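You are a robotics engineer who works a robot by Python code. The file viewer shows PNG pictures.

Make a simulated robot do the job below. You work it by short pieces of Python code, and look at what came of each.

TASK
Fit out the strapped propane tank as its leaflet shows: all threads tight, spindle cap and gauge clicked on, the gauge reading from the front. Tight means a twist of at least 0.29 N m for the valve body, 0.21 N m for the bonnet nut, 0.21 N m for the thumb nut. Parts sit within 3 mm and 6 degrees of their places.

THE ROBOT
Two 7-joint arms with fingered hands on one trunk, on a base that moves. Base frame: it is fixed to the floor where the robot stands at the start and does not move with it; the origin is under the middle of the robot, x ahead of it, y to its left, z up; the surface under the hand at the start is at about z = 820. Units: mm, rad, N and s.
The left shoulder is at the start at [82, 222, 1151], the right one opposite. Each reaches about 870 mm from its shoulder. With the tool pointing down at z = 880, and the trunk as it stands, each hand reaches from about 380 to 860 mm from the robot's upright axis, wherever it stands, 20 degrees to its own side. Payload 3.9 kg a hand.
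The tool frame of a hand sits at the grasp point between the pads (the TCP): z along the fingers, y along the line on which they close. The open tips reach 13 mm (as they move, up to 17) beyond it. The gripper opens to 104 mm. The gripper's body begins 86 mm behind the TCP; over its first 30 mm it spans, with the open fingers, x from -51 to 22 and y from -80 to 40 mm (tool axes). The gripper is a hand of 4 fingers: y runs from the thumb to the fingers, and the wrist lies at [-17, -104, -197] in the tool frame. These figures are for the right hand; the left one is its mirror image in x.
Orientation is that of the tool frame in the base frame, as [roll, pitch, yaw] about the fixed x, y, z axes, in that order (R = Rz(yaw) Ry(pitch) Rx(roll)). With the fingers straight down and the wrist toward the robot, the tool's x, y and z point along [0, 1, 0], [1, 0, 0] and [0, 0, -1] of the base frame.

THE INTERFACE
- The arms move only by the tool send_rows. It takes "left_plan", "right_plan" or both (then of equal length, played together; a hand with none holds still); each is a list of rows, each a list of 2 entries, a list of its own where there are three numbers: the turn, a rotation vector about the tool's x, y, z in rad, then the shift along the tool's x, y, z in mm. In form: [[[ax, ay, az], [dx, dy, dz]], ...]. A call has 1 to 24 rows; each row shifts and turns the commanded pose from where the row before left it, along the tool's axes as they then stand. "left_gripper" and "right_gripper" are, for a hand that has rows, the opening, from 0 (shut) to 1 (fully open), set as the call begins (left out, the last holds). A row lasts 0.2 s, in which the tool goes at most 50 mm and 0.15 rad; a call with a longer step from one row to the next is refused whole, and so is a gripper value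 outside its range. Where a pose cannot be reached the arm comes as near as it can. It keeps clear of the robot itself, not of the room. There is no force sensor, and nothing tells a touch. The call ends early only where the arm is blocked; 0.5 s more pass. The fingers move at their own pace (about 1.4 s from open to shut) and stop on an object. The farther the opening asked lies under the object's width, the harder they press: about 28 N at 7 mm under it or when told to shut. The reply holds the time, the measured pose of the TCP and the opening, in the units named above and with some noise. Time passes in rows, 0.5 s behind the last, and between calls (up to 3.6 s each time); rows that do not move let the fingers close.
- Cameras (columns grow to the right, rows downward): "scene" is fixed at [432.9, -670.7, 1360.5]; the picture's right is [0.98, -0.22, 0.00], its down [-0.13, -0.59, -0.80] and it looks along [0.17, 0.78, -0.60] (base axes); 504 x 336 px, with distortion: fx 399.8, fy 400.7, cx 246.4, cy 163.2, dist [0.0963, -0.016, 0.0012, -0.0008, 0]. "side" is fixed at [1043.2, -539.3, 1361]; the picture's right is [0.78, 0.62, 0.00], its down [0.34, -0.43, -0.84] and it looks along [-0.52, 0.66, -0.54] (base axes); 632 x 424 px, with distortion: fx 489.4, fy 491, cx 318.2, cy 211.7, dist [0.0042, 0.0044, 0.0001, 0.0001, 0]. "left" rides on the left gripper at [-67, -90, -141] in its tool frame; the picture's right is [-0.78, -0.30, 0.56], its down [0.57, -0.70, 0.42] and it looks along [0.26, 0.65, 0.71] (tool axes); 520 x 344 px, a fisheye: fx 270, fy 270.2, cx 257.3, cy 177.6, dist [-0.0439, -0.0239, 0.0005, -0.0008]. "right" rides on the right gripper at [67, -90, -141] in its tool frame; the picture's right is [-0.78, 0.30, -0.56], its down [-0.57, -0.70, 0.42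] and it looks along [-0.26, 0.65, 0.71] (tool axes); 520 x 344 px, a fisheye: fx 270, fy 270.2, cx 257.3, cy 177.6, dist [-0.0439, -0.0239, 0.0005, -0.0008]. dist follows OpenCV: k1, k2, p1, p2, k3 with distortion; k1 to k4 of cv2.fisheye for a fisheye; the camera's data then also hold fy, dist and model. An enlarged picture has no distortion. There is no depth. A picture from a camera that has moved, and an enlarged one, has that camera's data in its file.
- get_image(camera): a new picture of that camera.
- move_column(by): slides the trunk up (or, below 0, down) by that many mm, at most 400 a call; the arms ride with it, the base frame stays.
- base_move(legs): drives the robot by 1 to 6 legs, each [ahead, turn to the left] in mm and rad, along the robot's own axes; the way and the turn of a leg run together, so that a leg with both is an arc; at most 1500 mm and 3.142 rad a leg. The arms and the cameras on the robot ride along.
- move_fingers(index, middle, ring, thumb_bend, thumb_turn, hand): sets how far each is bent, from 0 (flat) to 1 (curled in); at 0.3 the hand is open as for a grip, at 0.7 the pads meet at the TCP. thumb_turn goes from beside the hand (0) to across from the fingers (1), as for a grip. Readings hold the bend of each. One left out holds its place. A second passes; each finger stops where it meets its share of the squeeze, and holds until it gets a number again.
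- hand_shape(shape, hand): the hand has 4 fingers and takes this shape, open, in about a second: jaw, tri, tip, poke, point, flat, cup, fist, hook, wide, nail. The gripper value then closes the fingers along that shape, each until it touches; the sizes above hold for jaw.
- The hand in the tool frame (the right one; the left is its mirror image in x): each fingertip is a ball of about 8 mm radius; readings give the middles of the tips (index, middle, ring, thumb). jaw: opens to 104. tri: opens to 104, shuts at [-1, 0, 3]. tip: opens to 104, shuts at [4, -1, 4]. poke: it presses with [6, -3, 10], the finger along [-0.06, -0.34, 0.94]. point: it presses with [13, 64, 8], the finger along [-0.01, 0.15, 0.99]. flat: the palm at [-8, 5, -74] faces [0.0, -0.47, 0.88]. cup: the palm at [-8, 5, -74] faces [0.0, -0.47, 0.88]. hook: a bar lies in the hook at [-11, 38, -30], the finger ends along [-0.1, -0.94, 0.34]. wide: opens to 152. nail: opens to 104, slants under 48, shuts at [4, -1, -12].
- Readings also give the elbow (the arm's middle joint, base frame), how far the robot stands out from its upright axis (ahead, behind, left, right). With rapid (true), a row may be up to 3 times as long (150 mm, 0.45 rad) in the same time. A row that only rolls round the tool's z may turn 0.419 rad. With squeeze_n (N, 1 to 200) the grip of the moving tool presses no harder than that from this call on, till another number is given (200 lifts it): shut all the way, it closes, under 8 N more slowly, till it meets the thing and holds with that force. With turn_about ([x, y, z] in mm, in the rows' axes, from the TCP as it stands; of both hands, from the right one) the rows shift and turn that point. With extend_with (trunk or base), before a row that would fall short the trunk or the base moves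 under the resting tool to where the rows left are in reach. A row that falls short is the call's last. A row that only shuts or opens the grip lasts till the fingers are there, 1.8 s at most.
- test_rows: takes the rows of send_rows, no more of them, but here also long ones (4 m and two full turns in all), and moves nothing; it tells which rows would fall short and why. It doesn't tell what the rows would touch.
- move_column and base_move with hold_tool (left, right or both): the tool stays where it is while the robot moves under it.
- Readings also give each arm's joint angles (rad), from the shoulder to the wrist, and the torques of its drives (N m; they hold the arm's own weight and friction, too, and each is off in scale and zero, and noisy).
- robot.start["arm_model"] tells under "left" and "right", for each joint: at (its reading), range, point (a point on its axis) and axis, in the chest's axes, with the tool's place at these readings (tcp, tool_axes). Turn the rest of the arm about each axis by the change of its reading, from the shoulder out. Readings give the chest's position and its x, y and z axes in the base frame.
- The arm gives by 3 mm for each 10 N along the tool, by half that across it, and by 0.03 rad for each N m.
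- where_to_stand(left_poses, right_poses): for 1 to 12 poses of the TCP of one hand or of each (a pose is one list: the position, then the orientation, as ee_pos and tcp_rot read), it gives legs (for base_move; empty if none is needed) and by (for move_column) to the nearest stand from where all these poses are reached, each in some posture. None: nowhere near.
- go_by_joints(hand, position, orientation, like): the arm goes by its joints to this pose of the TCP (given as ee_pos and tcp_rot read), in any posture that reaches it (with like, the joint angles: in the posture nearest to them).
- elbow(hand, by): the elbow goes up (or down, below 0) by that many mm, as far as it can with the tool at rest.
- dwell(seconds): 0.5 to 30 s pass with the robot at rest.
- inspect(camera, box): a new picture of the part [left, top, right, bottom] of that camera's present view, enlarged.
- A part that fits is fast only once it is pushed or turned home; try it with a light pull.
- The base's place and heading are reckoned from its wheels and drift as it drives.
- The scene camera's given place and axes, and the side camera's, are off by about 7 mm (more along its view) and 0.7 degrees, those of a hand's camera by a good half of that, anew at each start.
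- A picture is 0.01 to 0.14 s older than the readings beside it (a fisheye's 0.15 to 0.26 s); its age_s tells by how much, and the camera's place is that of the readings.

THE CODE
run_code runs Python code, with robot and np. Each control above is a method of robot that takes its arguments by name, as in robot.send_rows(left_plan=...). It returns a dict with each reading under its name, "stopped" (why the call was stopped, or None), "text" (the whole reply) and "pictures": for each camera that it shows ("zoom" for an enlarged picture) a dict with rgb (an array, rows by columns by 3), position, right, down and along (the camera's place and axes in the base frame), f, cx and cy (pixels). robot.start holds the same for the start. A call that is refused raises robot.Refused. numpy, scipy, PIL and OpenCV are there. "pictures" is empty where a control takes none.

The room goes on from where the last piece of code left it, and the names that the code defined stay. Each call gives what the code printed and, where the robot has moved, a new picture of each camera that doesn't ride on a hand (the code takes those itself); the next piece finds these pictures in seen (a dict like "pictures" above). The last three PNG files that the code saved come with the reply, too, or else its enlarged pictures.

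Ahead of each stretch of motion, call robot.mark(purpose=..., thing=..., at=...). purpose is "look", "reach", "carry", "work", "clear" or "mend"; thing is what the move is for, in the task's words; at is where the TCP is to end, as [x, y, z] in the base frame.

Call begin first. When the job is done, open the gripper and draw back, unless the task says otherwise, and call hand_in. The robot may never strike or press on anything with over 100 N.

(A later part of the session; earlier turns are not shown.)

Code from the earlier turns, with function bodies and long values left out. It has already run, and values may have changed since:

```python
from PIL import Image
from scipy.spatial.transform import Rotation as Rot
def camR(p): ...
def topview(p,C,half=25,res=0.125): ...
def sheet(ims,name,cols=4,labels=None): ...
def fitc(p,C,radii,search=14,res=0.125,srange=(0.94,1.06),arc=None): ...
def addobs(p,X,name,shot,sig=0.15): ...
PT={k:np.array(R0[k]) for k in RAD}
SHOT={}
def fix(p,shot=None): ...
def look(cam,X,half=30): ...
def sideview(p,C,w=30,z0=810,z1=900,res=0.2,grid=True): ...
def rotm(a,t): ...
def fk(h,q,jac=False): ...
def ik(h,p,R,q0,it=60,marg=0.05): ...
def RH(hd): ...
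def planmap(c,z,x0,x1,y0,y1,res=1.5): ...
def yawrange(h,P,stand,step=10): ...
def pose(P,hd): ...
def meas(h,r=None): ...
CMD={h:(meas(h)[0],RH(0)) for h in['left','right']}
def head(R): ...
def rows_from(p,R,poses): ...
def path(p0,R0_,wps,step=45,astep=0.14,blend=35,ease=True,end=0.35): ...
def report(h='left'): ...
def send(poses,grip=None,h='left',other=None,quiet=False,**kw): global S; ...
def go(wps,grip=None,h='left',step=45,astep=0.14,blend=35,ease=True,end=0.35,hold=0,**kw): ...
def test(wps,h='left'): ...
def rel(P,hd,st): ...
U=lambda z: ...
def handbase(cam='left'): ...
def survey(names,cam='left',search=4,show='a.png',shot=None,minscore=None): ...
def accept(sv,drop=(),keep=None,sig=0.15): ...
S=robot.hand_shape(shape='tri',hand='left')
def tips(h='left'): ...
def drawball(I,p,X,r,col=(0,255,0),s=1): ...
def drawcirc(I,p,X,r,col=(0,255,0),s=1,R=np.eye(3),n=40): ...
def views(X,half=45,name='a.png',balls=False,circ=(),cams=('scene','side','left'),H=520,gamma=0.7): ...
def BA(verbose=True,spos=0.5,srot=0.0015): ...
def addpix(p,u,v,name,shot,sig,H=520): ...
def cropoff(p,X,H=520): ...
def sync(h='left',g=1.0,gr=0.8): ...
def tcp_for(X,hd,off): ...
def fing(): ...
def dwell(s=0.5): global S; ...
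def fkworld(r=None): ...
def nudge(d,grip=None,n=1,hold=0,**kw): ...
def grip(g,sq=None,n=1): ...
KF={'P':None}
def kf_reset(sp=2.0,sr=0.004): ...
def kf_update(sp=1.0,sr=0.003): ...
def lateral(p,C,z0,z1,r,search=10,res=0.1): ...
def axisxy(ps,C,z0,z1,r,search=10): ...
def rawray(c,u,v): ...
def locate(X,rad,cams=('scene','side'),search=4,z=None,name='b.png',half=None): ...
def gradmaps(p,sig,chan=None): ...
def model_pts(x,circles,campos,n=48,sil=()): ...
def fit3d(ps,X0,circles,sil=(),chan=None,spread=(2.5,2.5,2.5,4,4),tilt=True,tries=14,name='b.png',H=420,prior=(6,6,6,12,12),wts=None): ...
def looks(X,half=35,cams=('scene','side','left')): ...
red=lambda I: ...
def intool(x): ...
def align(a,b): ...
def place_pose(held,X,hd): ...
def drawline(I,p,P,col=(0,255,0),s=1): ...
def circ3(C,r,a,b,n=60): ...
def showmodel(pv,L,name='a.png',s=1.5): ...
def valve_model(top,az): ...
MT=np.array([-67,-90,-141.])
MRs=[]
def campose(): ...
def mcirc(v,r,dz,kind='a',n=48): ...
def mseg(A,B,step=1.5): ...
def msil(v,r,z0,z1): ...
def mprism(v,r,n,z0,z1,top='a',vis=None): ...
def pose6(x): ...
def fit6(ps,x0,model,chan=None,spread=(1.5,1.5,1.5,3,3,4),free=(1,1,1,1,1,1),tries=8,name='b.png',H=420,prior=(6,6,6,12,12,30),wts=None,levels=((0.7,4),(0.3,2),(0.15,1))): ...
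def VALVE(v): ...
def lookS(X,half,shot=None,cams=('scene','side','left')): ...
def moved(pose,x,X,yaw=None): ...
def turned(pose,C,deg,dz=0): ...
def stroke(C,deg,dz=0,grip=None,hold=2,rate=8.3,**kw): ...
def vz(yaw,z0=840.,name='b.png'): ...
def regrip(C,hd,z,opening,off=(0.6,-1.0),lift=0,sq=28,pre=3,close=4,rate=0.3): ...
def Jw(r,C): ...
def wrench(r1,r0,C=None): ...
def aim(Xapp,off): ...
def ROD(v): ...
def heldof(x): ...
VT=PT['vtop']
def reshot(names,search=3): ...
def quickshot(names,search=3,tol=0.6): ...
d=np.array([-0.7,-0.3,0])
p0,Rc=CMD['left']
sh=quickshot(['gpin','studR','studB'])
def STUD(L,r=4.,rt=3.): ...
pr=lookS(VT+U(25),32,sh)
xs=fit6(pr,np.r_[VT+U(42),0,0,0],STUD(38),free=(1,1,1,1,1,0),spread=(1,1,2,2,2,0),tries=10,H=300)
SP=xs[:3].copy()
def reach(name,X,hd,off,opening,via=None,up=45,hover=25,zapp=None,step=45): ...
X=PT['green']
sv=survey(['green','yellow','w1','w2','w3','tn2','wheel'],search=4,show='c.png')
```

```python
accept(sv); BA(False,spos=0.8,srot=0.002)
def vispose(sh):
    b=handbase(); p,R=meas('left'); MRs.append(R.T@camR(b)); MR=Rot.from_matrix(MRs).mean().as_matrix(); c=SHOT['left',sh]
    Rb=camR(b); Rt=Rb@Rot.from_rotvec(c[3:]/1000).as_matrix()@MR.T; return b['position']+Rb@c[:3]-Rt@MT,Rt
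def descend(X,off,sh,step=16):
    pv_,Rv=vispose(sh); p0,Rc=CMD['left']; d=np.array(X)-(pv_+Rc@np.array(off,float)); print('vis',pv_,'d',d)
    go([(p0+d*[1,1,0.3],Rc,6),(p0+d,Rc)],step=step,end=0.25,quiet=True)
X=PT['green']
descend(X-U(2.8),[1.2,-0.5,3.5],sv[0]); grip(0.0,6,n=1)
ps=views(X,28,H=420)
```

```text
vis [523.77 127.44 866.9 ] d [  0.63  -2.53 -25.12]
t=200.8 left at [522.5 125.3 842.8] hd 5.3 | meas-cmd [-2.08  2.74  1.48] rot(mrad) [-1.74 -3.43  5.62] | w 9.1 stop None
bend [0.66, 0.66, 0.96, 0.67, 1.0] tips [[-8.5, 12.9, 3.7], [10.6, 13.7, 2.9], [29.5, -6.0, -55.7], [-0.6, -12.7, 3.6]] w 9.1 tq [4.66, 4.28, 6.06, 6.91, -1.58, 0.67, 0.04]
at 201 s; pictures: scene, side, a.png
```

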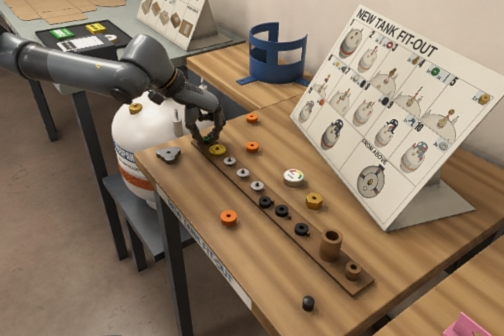

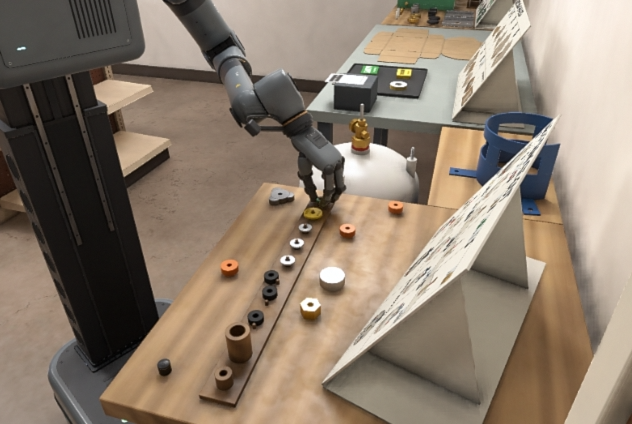

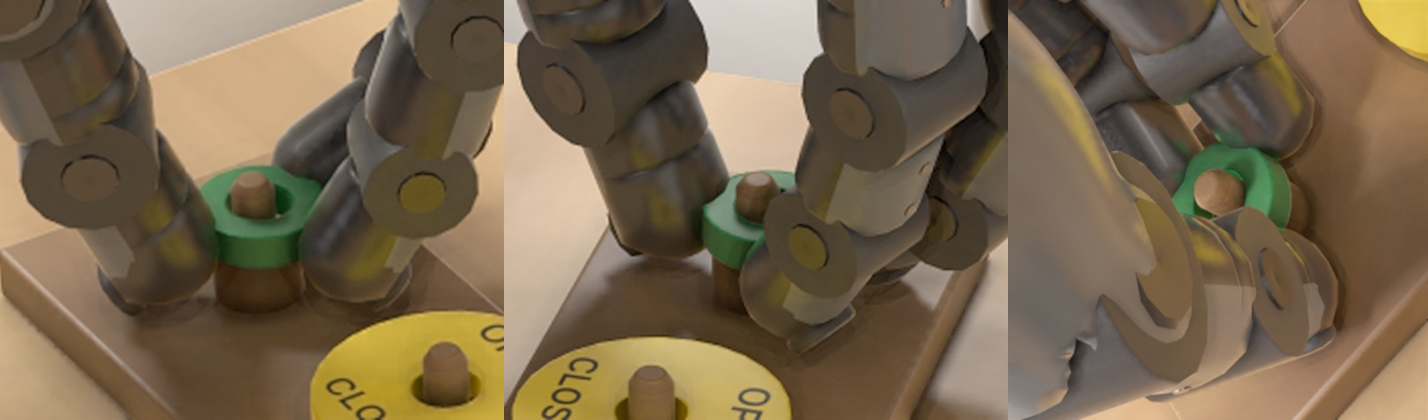

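```python
def carry(name,X,hd,held,via=None,up=40,final=None,step=38,above=22,slow=12):
    P,R=place_pose(held,X,hd); robot.mark(purpose='carry',thing=name,at=list(P-U(10) if final is None else final))
    p0,Rc=CMD['left']; w=[(p0+U(up),Rc,min(25,up-slow))]+(via or [])+[(P+U(above),R,above-4),(P,R)]
    t=test(w); assert 'every row' in t,t
    ps_=[(p0+U(slow*f),Rc) for f in(0.2,0.5,1)]+path(p0+U(slow),Rc,w,step=step)
    send(ps_+[ps_[-1]]*2); kf_update(); fing(); print(S['left_joint angles'])
def DISC(r,h,rh,bottom=True):
    """origin at the middle of the underside"""
    return lambda v:[mcirc(v,r,h),mcirc(v,rh,h,n=36),mcirc(v,r,0,'n')]+([] if h<6 else msil(v,r,0,h))
green=lambda I:14*(I[...,1]-0.5*I[...,0]-0.5*I[...,2])/(I.sum(2)/1.5+30)+0.2*np.sqrt(I[...,1]+10)
carry('green seal',SP+U(7),15,(np.array([1,1.5,6.5]),np.array([0,0,-1.])),via=[([520,250,965],10,100)],final=VT+U(6))
sh=quickshot(['gpin','studR','studB','vtop'])
pr=lookS(SP+U(5),22,sh); x=fit6(pr,np.r_[SP+U(7),0,0,0],DISC(9,5,4.7),chan=green,free=(1,1,1,1,1,0),spread=(2,2,2,6,6,0),tries=14); print(x[:3]-SP,heldof(x))
```

```text
t=204.2 left at [435.6 392.1 956.5] hd 14.9 | meas-cmd [-2.52 -1.07  2.03] rot(mrad) [-1.64  2.25 -1.6 ] | w 7.5 stop None
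bend [0.66, 0.66, 1.0, 0.68, 1.0] tips [[-8.5, 12.9, 3.7], [10.2, 13.0, 4.2], [31.2, -4.2, -65.3], [-0.6, -11.5, 2.6]] w 7.5 tq [-0.42, 7.01, 9.01, 4.81, -1.2, 0.87, -0.08]
[-0.815, 0.712, 0.614, 2.288, 0.82, -1.073, 0.304]
shot 21 {'gpin': [0.7, -0.2], 'studR': [0.6, -0.2], 'studB': [0.9, -0.3], 'vtop': [0.8, -0.3]}
  used ['gpin', 'studR', 'studB', 'vtop'] [-0.3   0.63 -0.28 -0.55  0.35 -1.11] [0.05 0.07 0.03 0.08]
fit [437.89 395.32 949.62] tilt deg [0.48 3.49] yaw 0.0 score 0.776
[-1.43  0.8   8.66] (array([2.9 , 2.32, 5.75]), array([-0.02,  0.05, -1.  ]))
at 204 s; pictures: scene, side, b.png
```

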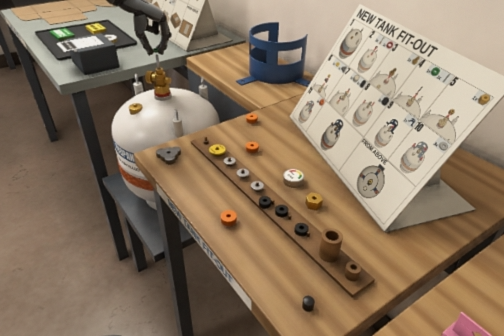

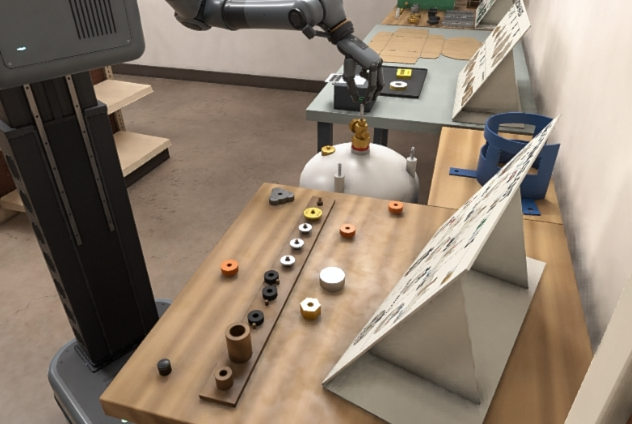

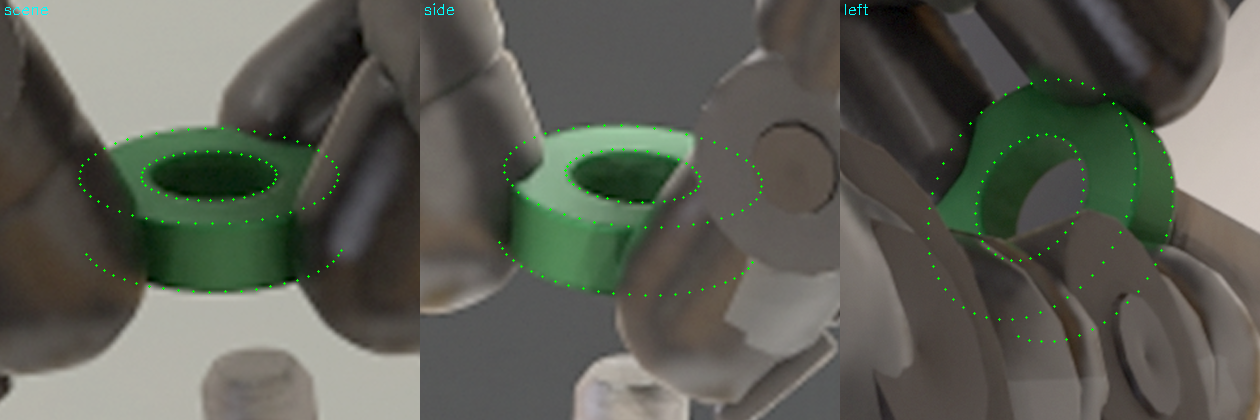

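```python
def trim(x,TOP,model,marks,chan=None,gap=2.0,half=22,free=(1,1,1,1,1,0),yaw=None,dzlook=3,H=300):
    go([moved(CMD['left'],x,TOP+U(gap),yaw)],step=4,astep=0.03,hold=2)
    sh=quickshot(marks); pr=lookS(TOP+U(dzlook),half,sh)
    x=fit6(pr,np.r_[TOP+U(gap),0,0,x[5] if yaw is None else np.radians(yaw)*100],model,chan=chan,free=free,spread=(1,1,1,2,2,2),tries=8,H=H); print('off',x[:3]-TOP); return x
def slide(x,TOP,zend,first=(1.5,3.5,6),step=9,hold=1,gain=1.0):
    p0,Rc=CMD['left']; d=np.r_[gain*(TOP-x[:3])[:2],0]; L=x[2]-zend; zs=[z for z in first if z<L-0.5]
    z0=zs[-1] if zs else 0; n=max(1,int(np.ceil((L-z0)/step))); zs+=list(z0+(L-z0)*np.arange(1,n+1)/n)
    send([(p0+d-U(z),Rc) for z in zs]+[(p0+d-U(L),Rc)]*hold); fing()
MK=['gpin','studR','studB','vtop']
x=trim(x,SP,DISC(9,5,4.7),MK,green)
assert np.hypot(*(x[:2]-SP[:2]))<1.3
slide(x,SP,VT[2]+4)
ps=views(VT+U(10),30,H=360)
```

```text
t=205.5 left at [437.6 393.6 947.8] hd 15.0 | meas-cmd [-1.4   1.3  -0.23] rot(mrad) [ 1.   -0.74 -1.09] | w 7.5 stop None
shot 22 {'gpin': [-0.3, 0.4], 'studR': [0.0, 0.3], 'studB': [0.0, 0.6], 'vtop': [-0.2, 0.7]}
  used ['gpin', 'studR', 'studB', 'vtop'] [ 0.66 -0.24  0.37  0.02 -0.23  0.95] [0.03 0.03 0.04 0.08]
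fit [439.29 397.07 941.99] tilt deg [-1.61  1.5 ] yaw 0.0 score 0.755
off [-0.02  2.55  1.02]
Traceback (most recent call last):
  File "code85", line 12, in <module>
    assert np.hypot(*(x[:2]-SP[:2]))<1.3
           ^^^^^^^^^^^^^^^^^^^^^^^^^^^^^
AssertionError
at 206 s; pictures: scene, side, b.png
```

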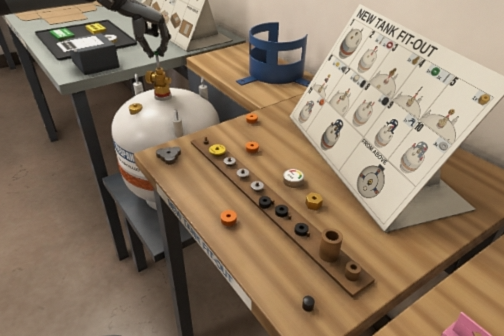

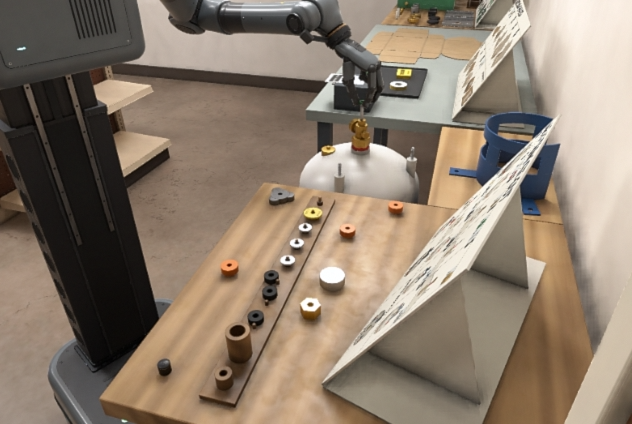

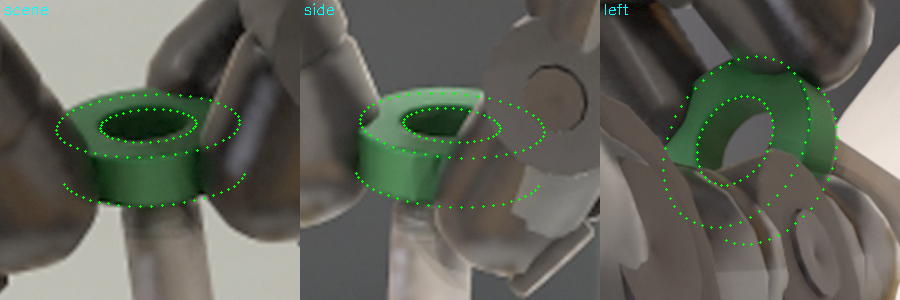

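```python
def shift(x,TOP,model,marks,chan=None,gap=1.5,half=22,free=(1,1,1,1,1,0),dzlook=3,H=300,gain=1.0):
    d=(TOP+U(gap)-x[:3])*[gain,gain,0.6]; nudge(d,hold=2)
    sh=quickshot(marks); pr=lookS(TOP+U(dzlook),half,sh); x0=x.copy(); x0[:3]+=d
    x=fit6(pr,x0,model,chan=chan,free=free,spread=(1,1,1,2,2,2),tries=8,H=H); print('off',x[:3]-TOP); return x
x=shift(x,SP,DISC(9,5,4.7),MK,green)
assert np.hypot(*(x[:2]-SP[:2]))<1.3
slide(x,SP,VT[2]+4)
ps=views(VT+U(10),30,H=360)
```

```text
t=206.2 left at [438.1 392.  948.3] hd 15.0 | meas-cmd [-0.92  2.24 -0.01] rot(mrad) [ 0.49  1.19 -1.14] | w 7.5 stop None
shot 23 {'gpin': [0.8, -0.0], 'studR': [0.8, -0.3], 'studB': [1.3, -0.1], 'vtop': [0.9, 0.2]}
  used ['gpin', 'studR', 'studB', 'vtop'] [ 0.34  0.44 -0.07 -1.75 -0.92 -0.18] [0.03 0.01 0.04 0.07]
fit [439.57 394.76 941.86] tilt deg [-1.29  1.87] yaw 0.0 score 0.729
off [0.26 0.24 0.89]
t=207.9 left at [437.7 389.5 912.9] hd 15.1 | meas-cmd [-1.06 -0.02  0.35] rot(mrad) [-0.41 -3.19 -0.04] | w 8.1 stop None
bend [0.66, 0.67, 1.0, 0.68, 1.0] tips [[-8.0, 11.9, 3.5], [11.4, 13.4, 2.9], [31.2, -4.2, -65.3], [-0.3, -12.9, 3.1]] w 8.1 tq [-1.34, 6.65, 7.52, 5.1, -0.99, 0.39, 0.07]
at 208 s; pictures: scene, side, b.png, a.png
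```

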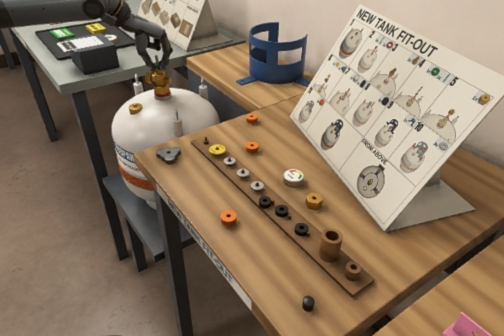

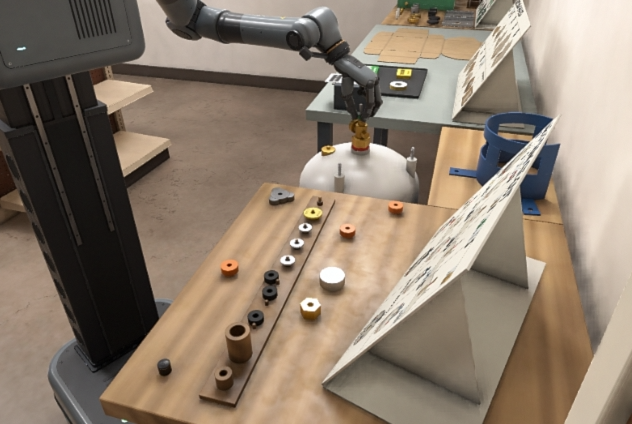

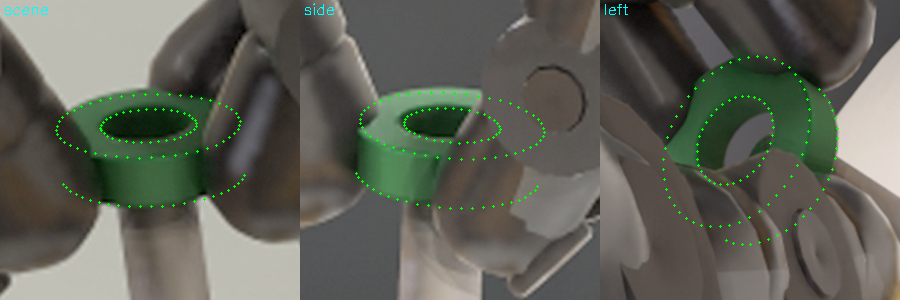

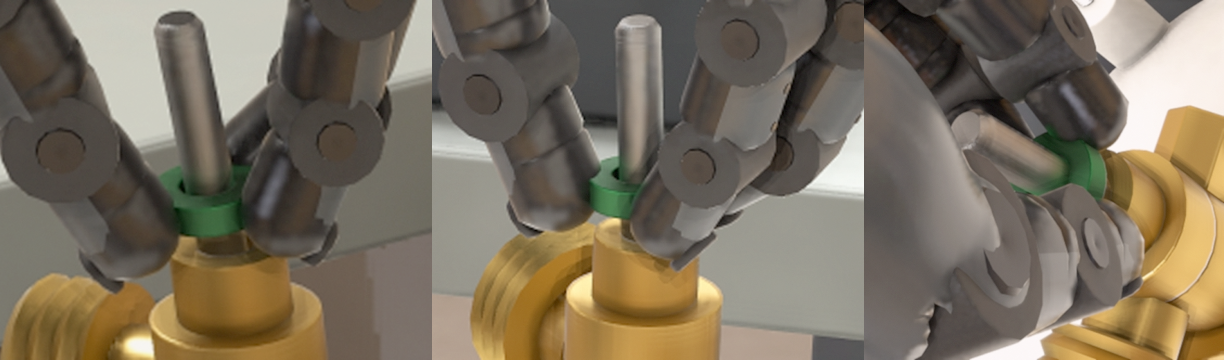

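```python
def release(name,opening,dz=-1.0,n=2):
    p0,Rc=CMD['left']; robot.mark(purpose='clear',thing=name,at=list(p0+U(dz))); send([(p0+U(dz),Rc)]*n,opening,quiet=True)
release('green seal',0.45,-1.5)
ps=views(VT+U(10),30,H=300,name='a.png')
X=PT['bonnet']
reach('bonnet nut',X-U(7),0,[1.0,0,3.7],0.45,via=[([600,130,975],8,170)],up=60,hover=26)
sv=survey(['bonnet','g3','spindle'][:2],search=4,show='c.png')
p=look('left',X,30); Image.fromarray(topview(p,X,25,0.15)).save('b.png')
```

```text
t=213.8 left at [ 694.9 -114.2  860.5] hd 0.3 | meas-cmd [-2.5   4.38 -0.32] rot(mrad) [ 0.   -1.59  5.2 ] | w 47.0 stop None
bend [0.52, 0.52, 0.95, 0.52, 1.0] tips [[-9.8, 30.8, 3.5], [10.1, 30.6, 3.6], [30.2, -7.0, -53.8], [0.9, -32.6, 3.0]] w 47.0 tq [16.37, 0.9, 7.32, 6.13, -1.5, 0.46, 0.02]
[ 695.   -114.56  861.16] [0.553, 0.38, -0.819, 1.517, 0.105, -1.265, 1.066]
shot 24 {'bonnet': [-0.7, -0.4], 'g3': [-0.7, -0.4]}
at 214 s; pictures: scene, side, a.png, c.png, b.png
```

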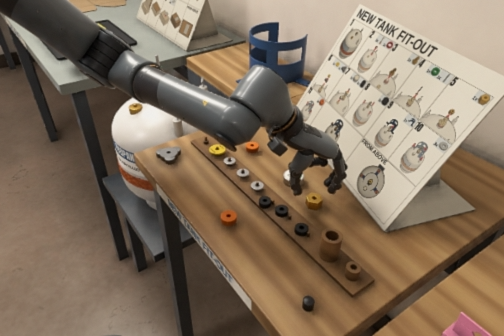

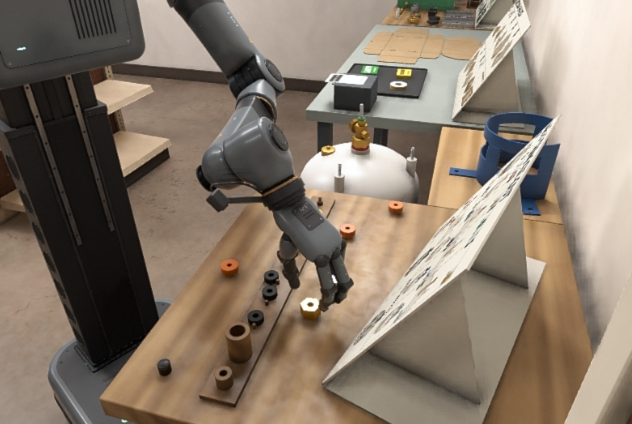

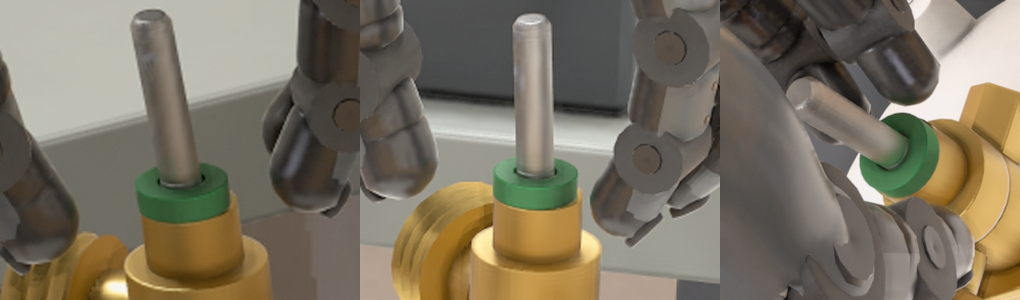

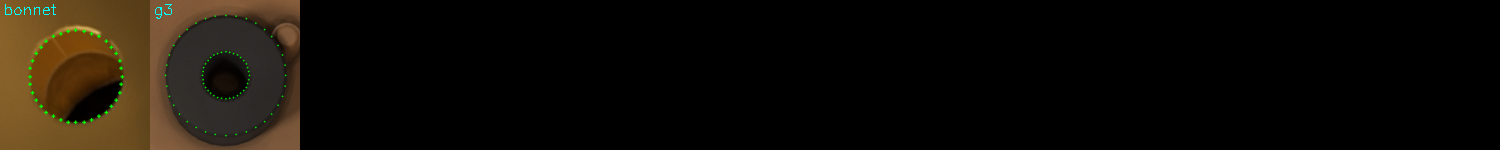

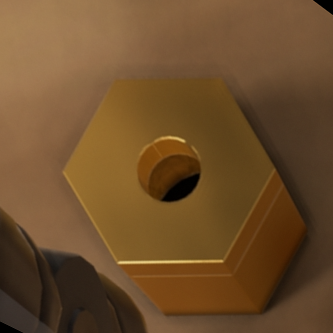

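```python
def kf_update(sp=1.0,sr=0.003):
    p,R=meas('left'); pc,Rc=CMD['left']; r=pc-KF['c']
    Hm=np.eye(6); Hm[:3,3:]=-np.array([[0,-r[2],r[1]],[r[2],0,-r[0]],[-r[1],r[0],0]])
    y=np.r_[p-pc,Rot.from_matrix(R@Rc.T).as_rotvec()]; P=KF['P']+np.diag([0.4**2]*3+[0.0007**2]*3)
    K=P@Hm.T@np.linalg.inv(Hm@P@Hm.T+np.diag([sp**2]*3+[sr**2]*3)); d=K@y; KF['P']=(np.eye(6)-K@Hm)@P
    G=Rot.from_rotvec(d[3:]).as_matrix(); CMD['left']=(KF['c']+G@r+d[:3],G@Rc)
kf_update()
accept(sv); BA(False,spos=0.8,srot=0.002); X=PT['bonnet']; VT=PT['vtop']
descend(X-U(7),[1.0,-0.5,3.5],sv[0]); grip(0.0,20,n=1)
ps=views(X-U(5),28,H=300)
def NUT(v): return mprism(v,16,6,0,18)+[mcirc(v,4.8,18,n=36)]
carry('bonnet nut',SP+U(8),35,(np.array([1,-0.5,14.5]),np.array([0,0,-1.])),via=[([600,130,985],15,170)],up=60,final=VT+U(8))
sh=quickshot(MK)
pr=lookS(SP+U(12),28,sh); x=fit6(pr,np.r_[SP+U(8),0,0,np.radians(35+30)*100],NUT,spread=(2,2,2,4,4,5),tries=14,H=360); print(x[:3]-SP,heldof(x))
```

```text
vis [ 695.51 -114.24  861.25] d [  2.33  -4.39 -26.63]
t=217.1 left at [ 699.8 -119.2  834.4] hd 0.3 | meas-cmd [0.55 2.53 0.42] rot(mrad) [-0.36 -1.57  4.59] | w 22.3 stop None
bend [0.64, 0.63, 0.99, 0.6, 1.0] tips [[-8.0, 16.8, 3.5], [11.7, 18.0, 3.7], [29.7, -7.0, -60.1], [0.3, -20.2, 2.5]] w 22.3 tq [15.98, 0.04, 6.55, 6.08, -1.47, 0.34, 0.0]
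t=222.1 left at [439.6 395.5 963.1] hd 35.3 | meas-cmd [-0.7   1.51 -0.37] rot(mrad) [-3.46  3.18  5.34] | w 20.8 stop None
bend [0.64, 0.63, 1.0, 0.61, 1.0] tips [[-8.0, 16.8, 3.5], [11.1, 17.6, 2.7], [29.4, -5.0, -65.2], [0.3, -20.2, 2.5]] w 20.8 tq [0.36, 7.21, 7.81, 5.84, -1.44, 0.66, 0.04]
[-0.705, 0.635, 0.536, 2.321, 0.501, -1.265, 0.674]
shot 25 {'gpin': [0.3, -0.4], 'studR': [-0.0, -0.2], 'studB': [-0.0, -0.4], 'vtop': [0.3, 1.6]}
  used ['gpin', 'studR', 'studB'] [-0.44 -0.28 -0.19 -0.81  0.09  0.54] [0.06 0.07 0.03]
fit [436.97 399.58 947.8 ] tilt deg [-0.76  0.86] yaw 75.2 score 1.885
[-2.35  5.06  6.83] (array([ 3.61, -0.34, 14.83]), array([ 0.  ,  0.02, -1.  ]))
at 222 s; pictures: scene, side, a.png, b.png
```

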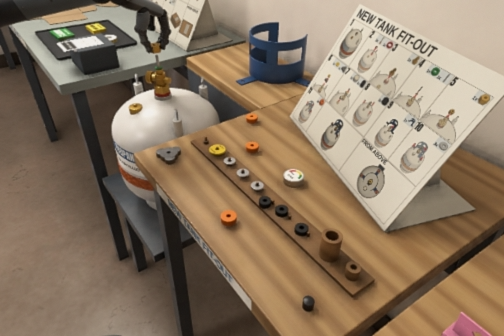

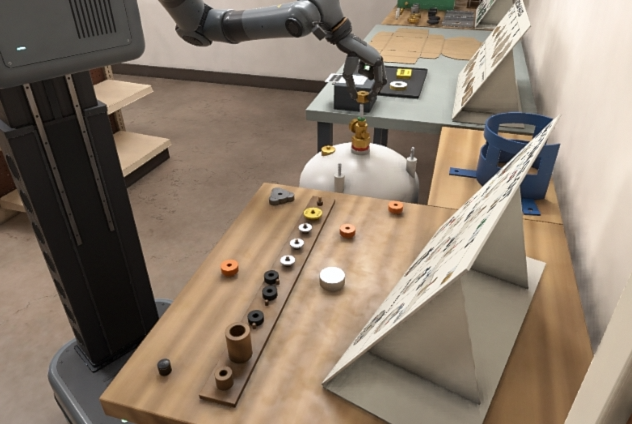

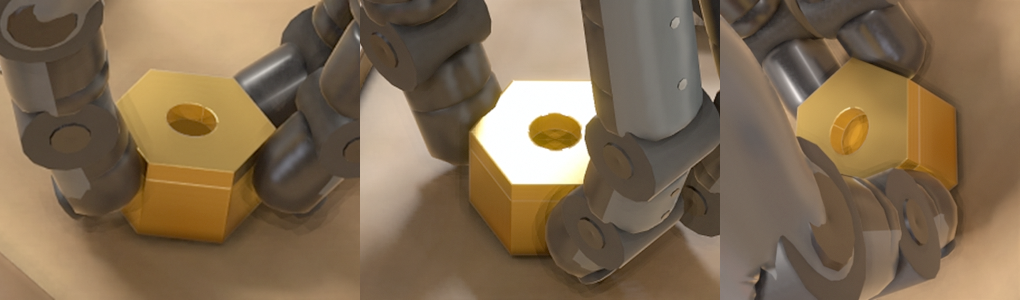

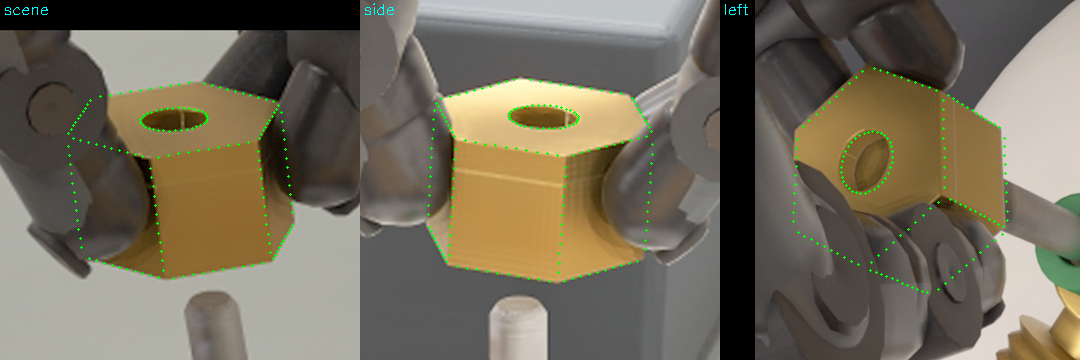

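```python
pr=lookS(SP-U(10),25,sh); xs=fit6(pr,np.r_[SP,0,0,0],STUD(28),free=(1,1,1,1,1,0),spread=(.5,.5,.5,1,1,0),tries=6,name=None,wts={'left':0.5}); print(xs[:3]-SP); SP=np.r_[xs[:2],SP[2]]
P1=moved(CMD['left'],x,SP-U(11)); p0,Rc=CMD['left']
go([(P1[0]+U(13),P1[1],4),P1],step=6,hold=2)
sh=quickshot(['gpin','studR','studB']); pr=lookS(SP-U(2),28,sh); x=fit6(pr,np.r_[SP-U(11),0,0,x[5]],NUT,spread=(1,1,1,2,2,2),tries=8,H=300); print(x[:3]-SP)
```

```text
fit [438.81 393.19 941.03] tilt deg [ 2.06 -1.96] yaw 0.0 score 2.152
[-0.5  -1.33  0.06]
t=223.8 left at [442.2 389.  944.8] hd 35.1 | meas-cmd [ 0.52  1.23 -0.68] rot(mrad) [-4.63  1.15  1.69] | w 21.7 stop None
shot 26 {'studR': [-0.1, -0.0], 'studB': [-0.4, -1.3]}
  used ['studR', 'studB'] [-0.62 -0.2  -1.17 -0.29 -1.57 -1.11] [0.04 0.04]
fit [440.08 392.17 930.44] tilt deg [-0.42  0.17] yaw 74.5 score 2.275
[  1.27  -1.02 -10.53]
at 224 s; pictures: scene, side, b.png
```

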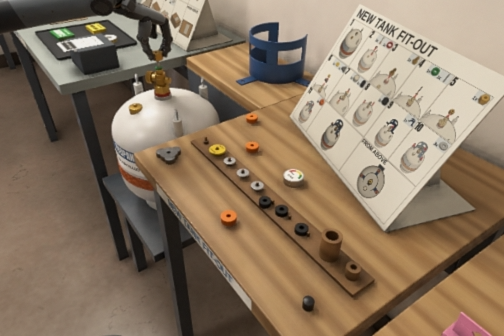

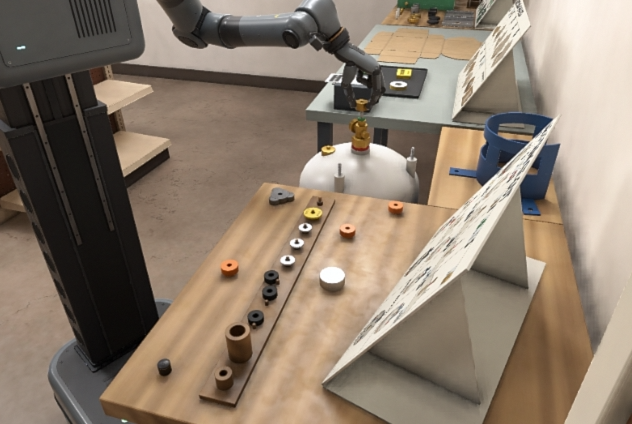

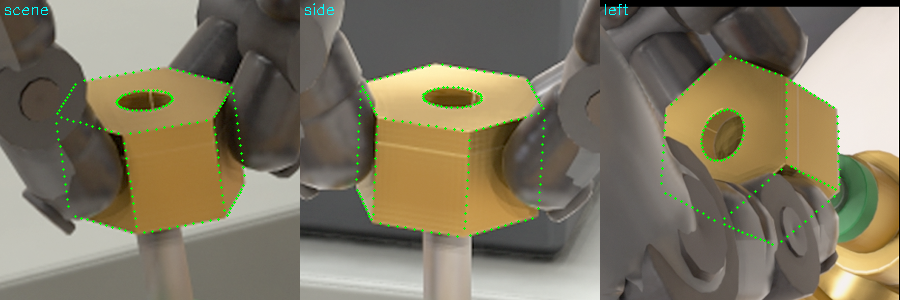

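```python
p0,Rc=CMD['left']; d1=np.r_[(SP-x[:3])[:2],0]; d2=np.r_[(VT-x[:3])[:2],0]; L=x[2]-909.5
send([(p0+d1-U(z),Rc) for z in (0.5,2,4,7)]+[(p0+d1+(d2-d1)*f-U(7+(L-7)*f),Rc) for f in(0.4,0.8,1,1,1)]); fing()
sh=quickshot(['gpin','studR','studB']); pr=lookS(VT+U(14),28,sh); x=fit6(pr,np.r_[VT[:2],909.5,0,0,x[5]],NUT,spread=(1,1,1,2,2,2),tries=8,H=360); print(x[:3]-VT)
```

```text
t=225.7 left at [441.1 391.1 924.1] hd 35.1 | meas-cmd [-0.8   0.87 -0.44] rot(mrad) [-5.78  2.79  1.69] | w 21.7 stop None
bend [0.65, 0.63, 1.0, 0.6, 1.0] tips [[-8.0, 16.8, 3.5], [11.5, 17.9, 3.7], [29.4, -5.0, -65.2], [0.3, -20.2, 2.5]] w 21.7 tq [0.81, 7.05, 7.99, 5.81, -1.4, 0.74, 0.03]
shot 27 {'studR': [-0.7, -0.6], 'studB': [-1.3, -1.5]}
  used ['studR', 'studB'] [-0.69 -0.53 -0.16  1.02 -1.17 -0.18] [0.01 0.02]
fit [438.91 394.46 910.32] tilt deg [-0.22  0.  ] yaw 74.2 score 1.829
[-1.39 -0.16  8.31]
at 226 s; pictures: scene, side, b.png
```

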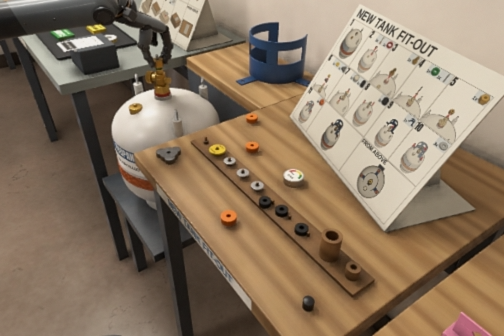

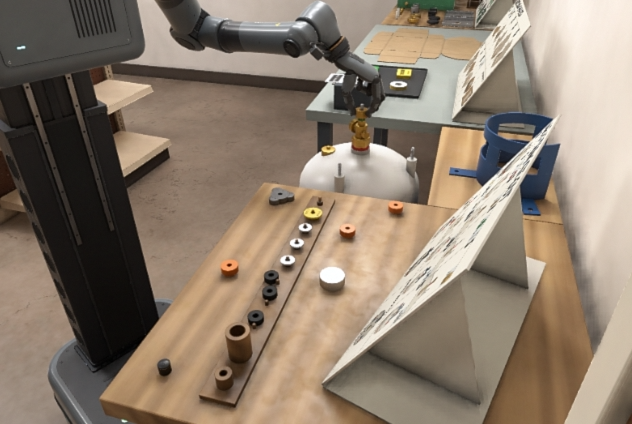

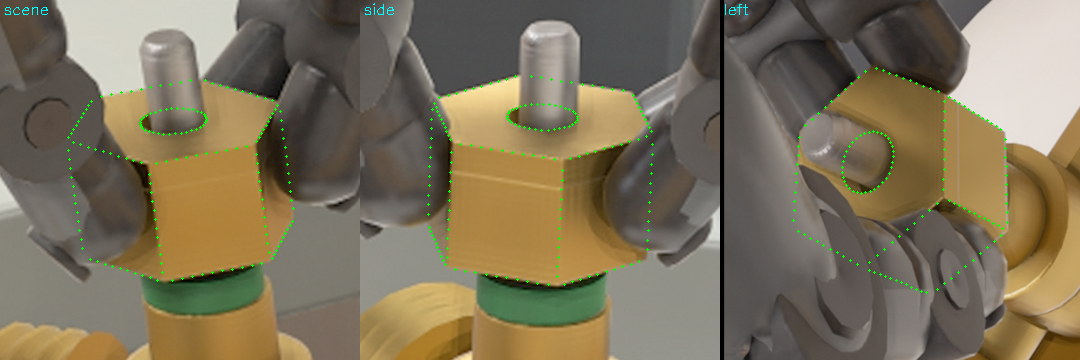

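```python
p0,Rc=CMD['left']
send([(p0+np.array(d),Rc) for d in ([0.8,0.1,-1.5],[0.9,0.1,-4],[1.3,0.2,-6.5],[1.5,0.2,-9],[1.5,0.2,-12],[1.5,0.2,-15],[1.5,0.2,-15.5],[1.5,0.2,-15.5])]); fing()
def nz(z0,yaw,model,C,name='c.png',free=(0,0,1,0,0,1),sp=10,half=28,dz=8):
    pv=looks(np.r_[C[:2],z0+dz],half,('scene','side')); return fit6(pv,np.r_[C[0],C[1],z0,0,0,np.radians(yaw)*100],model,free=free,spread=(1,1,2,2,2,sp),name=name,H=300,prior=(6,6,6,12,12,60),tries=10)
xn=nz(897,74,NUT,VT)
```

```text
t=228.1 left at [443.3 390.9 911.9] hd 35.2 | meas-cmd [-0.1   0.47  2.86] rot(mrad) [ 0.21 -4.    2.68] | w 21.3 stop None
bend [0.65, 0.63, 1.0, 0.6, 1.0] tips [[-8.0, 15.9, 2.8], [10.7, 17.0, 3.0], [29.4, -5.0, -65.2], [1.4, -20.1, 2.5]] w 21.3 tq [0.2, 6.44, 6.42, 4.97, -1.0, 0.63, 0.02]
fit [440.3  394.63 897.39] tilt deg [0. 0.] yaw 74.4 score 1.231
at 228 s; pictures: scene, side, c.png
```

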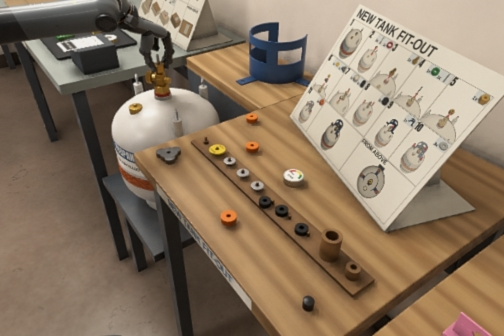

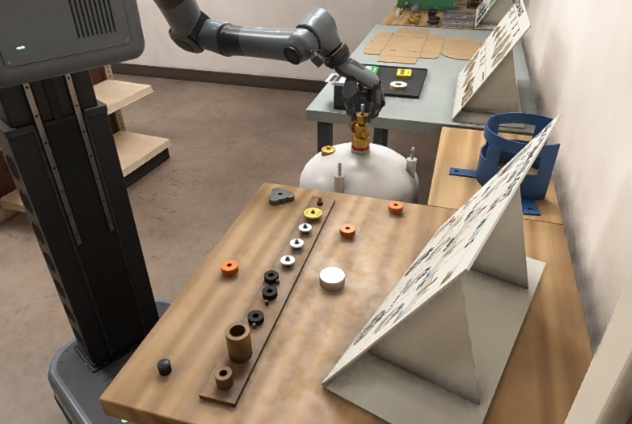

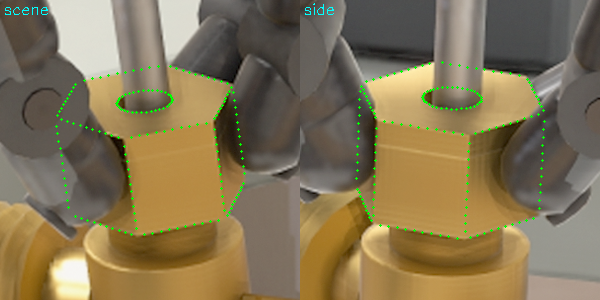

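```python
robot.mark(purpose='work',thing='bonnet nut',at=list(CMD['left'][0]))
AX=np.array([440.6,394.0,0]); tot=0
def twist():
    p,R=meas('left'); return 1000*Rot.from_matrix(R@CMD['left'][1].T).as_rotvec()[2]
def nutstep(deg,dz,model,C,sym=60,rate=8.3,name='c.png',dzl=8):
    global xn,tot
    y0=np.degrees(xn[5]/100); stroke(AX,-deg,dz,rate=rate)
    xn=nz(xn[2]-deg/360*1.15,y0-deg+3,model,C,name=name,dz=dzl,sp=8); lag=(np.degrees(xn[5]/100)-(y0-deg)+sym/3)%sym-sym/3; tot+=deg-lag
    print('   turned %.0f lag %.1f z %.2f twist %.1f'%(tot,lag,xn[2],twist()),S['left_joint torques'][4:]); return lag
def flat_heading(lo,sym=60,ph=30): return (np.degrees(xn[5]/100)+ph-lo)%sym+lo
lag=nutstep(145,-0.4,NUT,VT)
for i in range(2):
    if lag>18: break
    hd=flat_heading(50); regrip(AX,hd,xn[2]+14.2,0.5,off=(1.2,-0.7),pre=2,close=1,sq=24)
    lag=nutstep(min(hd+112,200),-1.5,NUT,VT)
```

```text
t=232.4 left at [436.4 395.7 910.8] hd -110.3 | meas-cmd [0.14 0.38 2.16] rot(mrad) [-1.11 -4.78 -5.58] | w 20.8 stop None
fit [440.3  394.63 896.76] tilt deg [0. 0.] yaw -67.7 score 0.964
   turned 142 lag 2.9 z 896.76 twist -5.6 [-0.09, 0.28, -0.18]
t=240.0 left at [442.4 393.7 910.8] hd 82.2 | meas-cmd [ 0.52 -0.83 -0.16] rot(mrad) [ 0.5  -8.14 -2.01] | w 22.0 stop None
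bend [0.63, 0.63, 0.99, 0.61, 1.0] tips [[-8.2, 16.8, 3.2], [11.8, 18.1, 2.9], [29.0, -8.0, -59.4], [-0.5, -19.1, 2.5]] w 22.0 tq [2.59, 7.72, 7.82, 5.34, -2.02, 0.05, -0.06]
t=246.0 left at [437.3 395.3 911.5] hd -111.9 | meas-cmd [-1.93  1.5   2.04] rot(mrad) [ 1.66 -2.82  1.98] | w 19.5 stop None
fit [440.3  394.63 895.94] tilt deg [0. 0.] yaw -252.5 score 0.941
   turned 327 lag 9.5 z 895.94 twist 2.0 [0.85, 1.21, -0.26]
t=253.1 left at [441.8 393.9 909.4] hd 77.8 | meas-cmd [-0.12 -0.52 -0.74] rot(mrad) [ 3.63 -4.89  3.88] | w 22.1 stop None
bend [0.62, 0.62, 0.99, 0.61, 1.0] tips [[-8.7, 19.6, 4.2], [10.2, 18.3, 2.7], [30.2, -7.2, -59.4], [0.0, -19.1, 2.0]] w 22.1 tq [3.75, 6.9, 6.27, 6.47, -1.58, 0.2, 0.04]
t=258.8 left at [437.5 394.5 908.1] hd -111.9 | meas-cmd [-1.73  0.7  -0.54] rot(mrad) [-9.48 -5.88  0.94] | w 19.8 stop None
fit [440.3  394.63 895.22] tilt deg [0. 0.] yaw -430.5 score 0.960
   turned 505 lag 11.5 z 895.22 twist 0.9 [0.75, 0.47, -0.13]
at 259 s; pictures: scene, side, c.png
```

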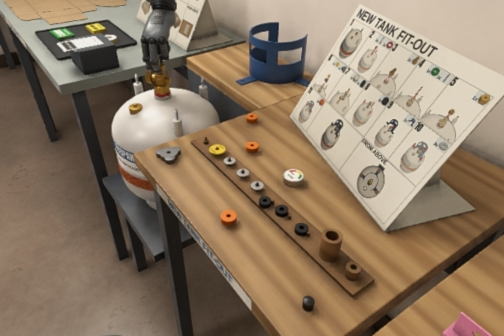

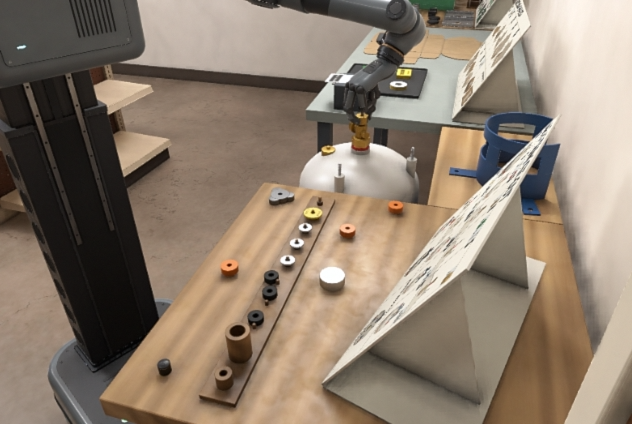

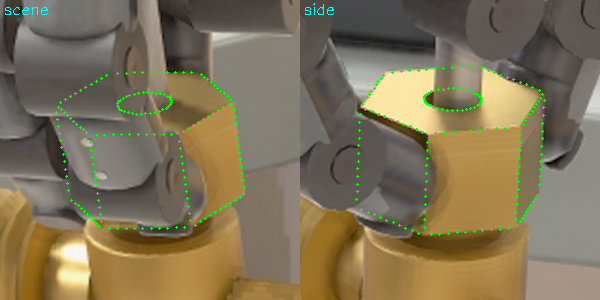

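```python
AX=np.array([440.1,394.4,0])
for i in range(2):
    hd=flat_heading(50); regrip(AX,hd,xn[2]+16,0.5,off=(1.2,-0.7),pre=2,close=1,sq=24)
    lag=nutstep(min(hd+112,200),-1.2,NUT,VT)
    if lag>18: break
```

```text
t=265.5 left at [441.  393.5 908.2] hd 79.4 | meas-cmd [-0.41 -1.37 -3.02] rot(mrad) [-2.12 -2.66 -2.62] | w 25.4 stop None
bend [0.62, 0.62, 0.96, 0.6, 1.0] tips [[-7.8, 19.5, 3.1], [10.8, 17.5, 3.0], [29.9, -7.7, -56.2], [0.6, -20.1, 1.2]] w 25.4 tq [3.2, 7.26, 6.22, 7.03, -1.74, 0.39, 0.11]
t=271.9 left at [437.2 396.1 908.6] hd -111.7 | meas-cmd [-1.53  1.9  -1.42] rot(mrad) [-5.38 -1.07  4.97] | w 19.6 stop None
fit [440.3  394.63 894.47] tilt deg [0. 0.] yaw -609.4 score 0.951
   turned 684 lag 12.6 z 894.47 twist 5.0 [0.2, 0.08, 0.01]
t=278.9 left at [441.8 393.4 908.6] hd 80.5 | meas-cmd [ 0.4  -1.49 -1.87] rot(mrad) [ 0.75 -5.19 -0.77] | w 22.1 stop None
bend [0.62, 0.62, 0.99, 0.61, 1.0] tips [[-8.3, 18.0, 4.3], [11.0, 17.7, 4.1], [30.2, -7.1, -59.0], [-0.1, -19.4, 2.6]] w 22.1 tq [3.61, 7.13, 5.69, 7.41, -1.37, 0.35, 0.02]
t=284.8 left at [437.2 395.1 909.2] hd -111.8 | meas-cmd [-1.53  0.9  -0.07] rot(mrad) [-4.27 -3.67  3.97] | w 21.0 stop None
fit [440.3  394.63 893.77] tilt deg [0. 0.] yaw -790.3 score 0.970
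   turned 865 lag 11.7 z 893.77 twist 4.0 [0.9, -0.19, -0.02]
at 285 s; pictures: scene, side, c.png
```

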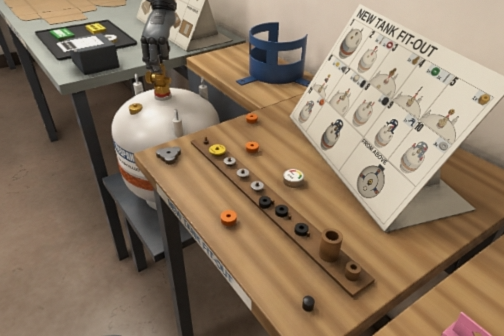

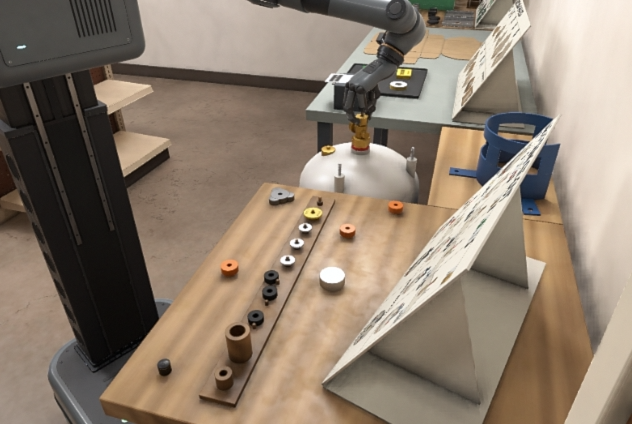

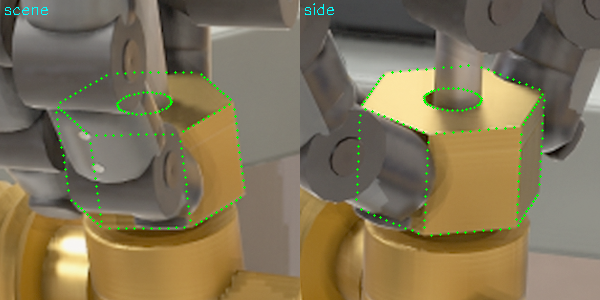

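```python
hd=flat_heading(50); regrip(AX,hd,xn[2]+16,0.5,off=(1.2,-0.7),pre=2,close=1,sq=28)
lag=nutstep(100,-0.6,NUT,VT)
if lag<16: lag=nutstep(hd+12,-0.4,NUT,VT)
```

```text
t=291.8 left at [440.4 394.  909.9] hd 79.9 | meas-cmd [-1.01 -0.88  0.13] rot(mrad) [ 3.99 -3.76  2.37] | w 18.2 stop None
bend [0.62, 0.63, 0.99, 0.61, 1.0] tips [[-7.6, 17.6, 4.3], [11.5, 17.1, 3.9], [30.4, -7.0, -59.2], [0.9, -18.6, 2.1]] w 18.2 tq [3.5, 6.92, 5.97, 6.65, -1.55, 0.42, 0.01]
t=295.2 left at [440.2 393.8 909.7] hd -20.0 | meas-cmd [-0.14  0.77  0.53] rot(mrad) [ 5.93 -7.06  4.68] | w 17.5 stop None
fit [440.3  394.63 893.36] tilt deg [0. 0.] yaw -893.8 score 0.865
   turned 968 lag -3.5 z 893.36 twist 4.7 [0.18, -0.58, 0.1]
t=298.3 left at [439.8 392.5 909.5] hd -111.5 | meas-cmd [ 1.07 -1.7   0.73] rot(mrad) [-2.78 -5.35  7.97] | w 17.8 stop None
fit [440.3  394.63 892.95] tilt deg [0. 0.] yaw -985.6 score 0.847
   turned 1060 lag -0.1 z 892.95 twist 8.0 [-0.49, -1.48, 0.25]
at 298 s; pictures: scene, side, c.png
```

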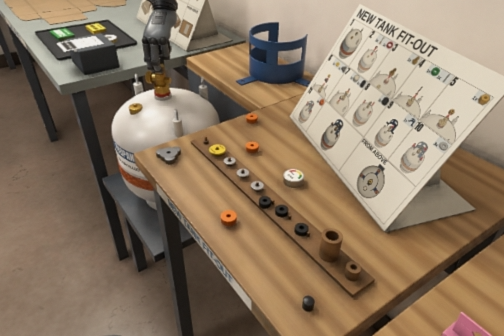

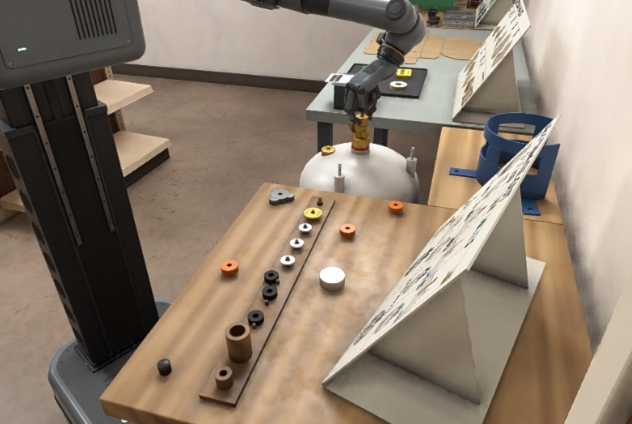

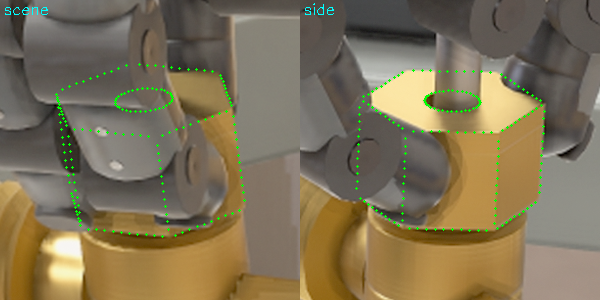

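```python
hd=flat_heading(30); regrip(AX,hd,xn[2]+16,0.5,off=(1.2,-0.7),pre=2,close=1,sq=28)
lag=nutstep(70,-0.4,NUT,VT,rate=6)
```

```text
t=304.9 left at [440.2 393.5 908.8] hd 64.5 | meas-cmd [-1.28 -1.01 -0.15] rot(mrad) [ 1.95 -4.26  2.28] | w 21.9 stop None
bend [0.61, 0.62, 0.99, 0.61, 1.0] tips [[-7.9, 17.8, 4.1], [11.0, 17.3, 4.2], [29.4, -7.1, -60.0], [0.9, -18.6, 1.8]] w 21.9 tq [3.02, 7.01, 5.87, 6.88, -1.32, 0.47, 0.01]
t=308.2 left at [440.1 391.2 909.1] hd -5.4 | meas-cmd [-0.58 -1.94  0.55] rot(mrad) [-2.43 -4.38  3.01] | w 19.4 stop None
fit [440.3  394.63 892.68] tilt deg [0. 0.] yaw -1039.5 score 1.026
   turned 1114 lag 16.1 z 892.68 twist 3.0 [-1.15, 1.18, 0.0]
at 308 s; pictures: scene, side, c.png
```

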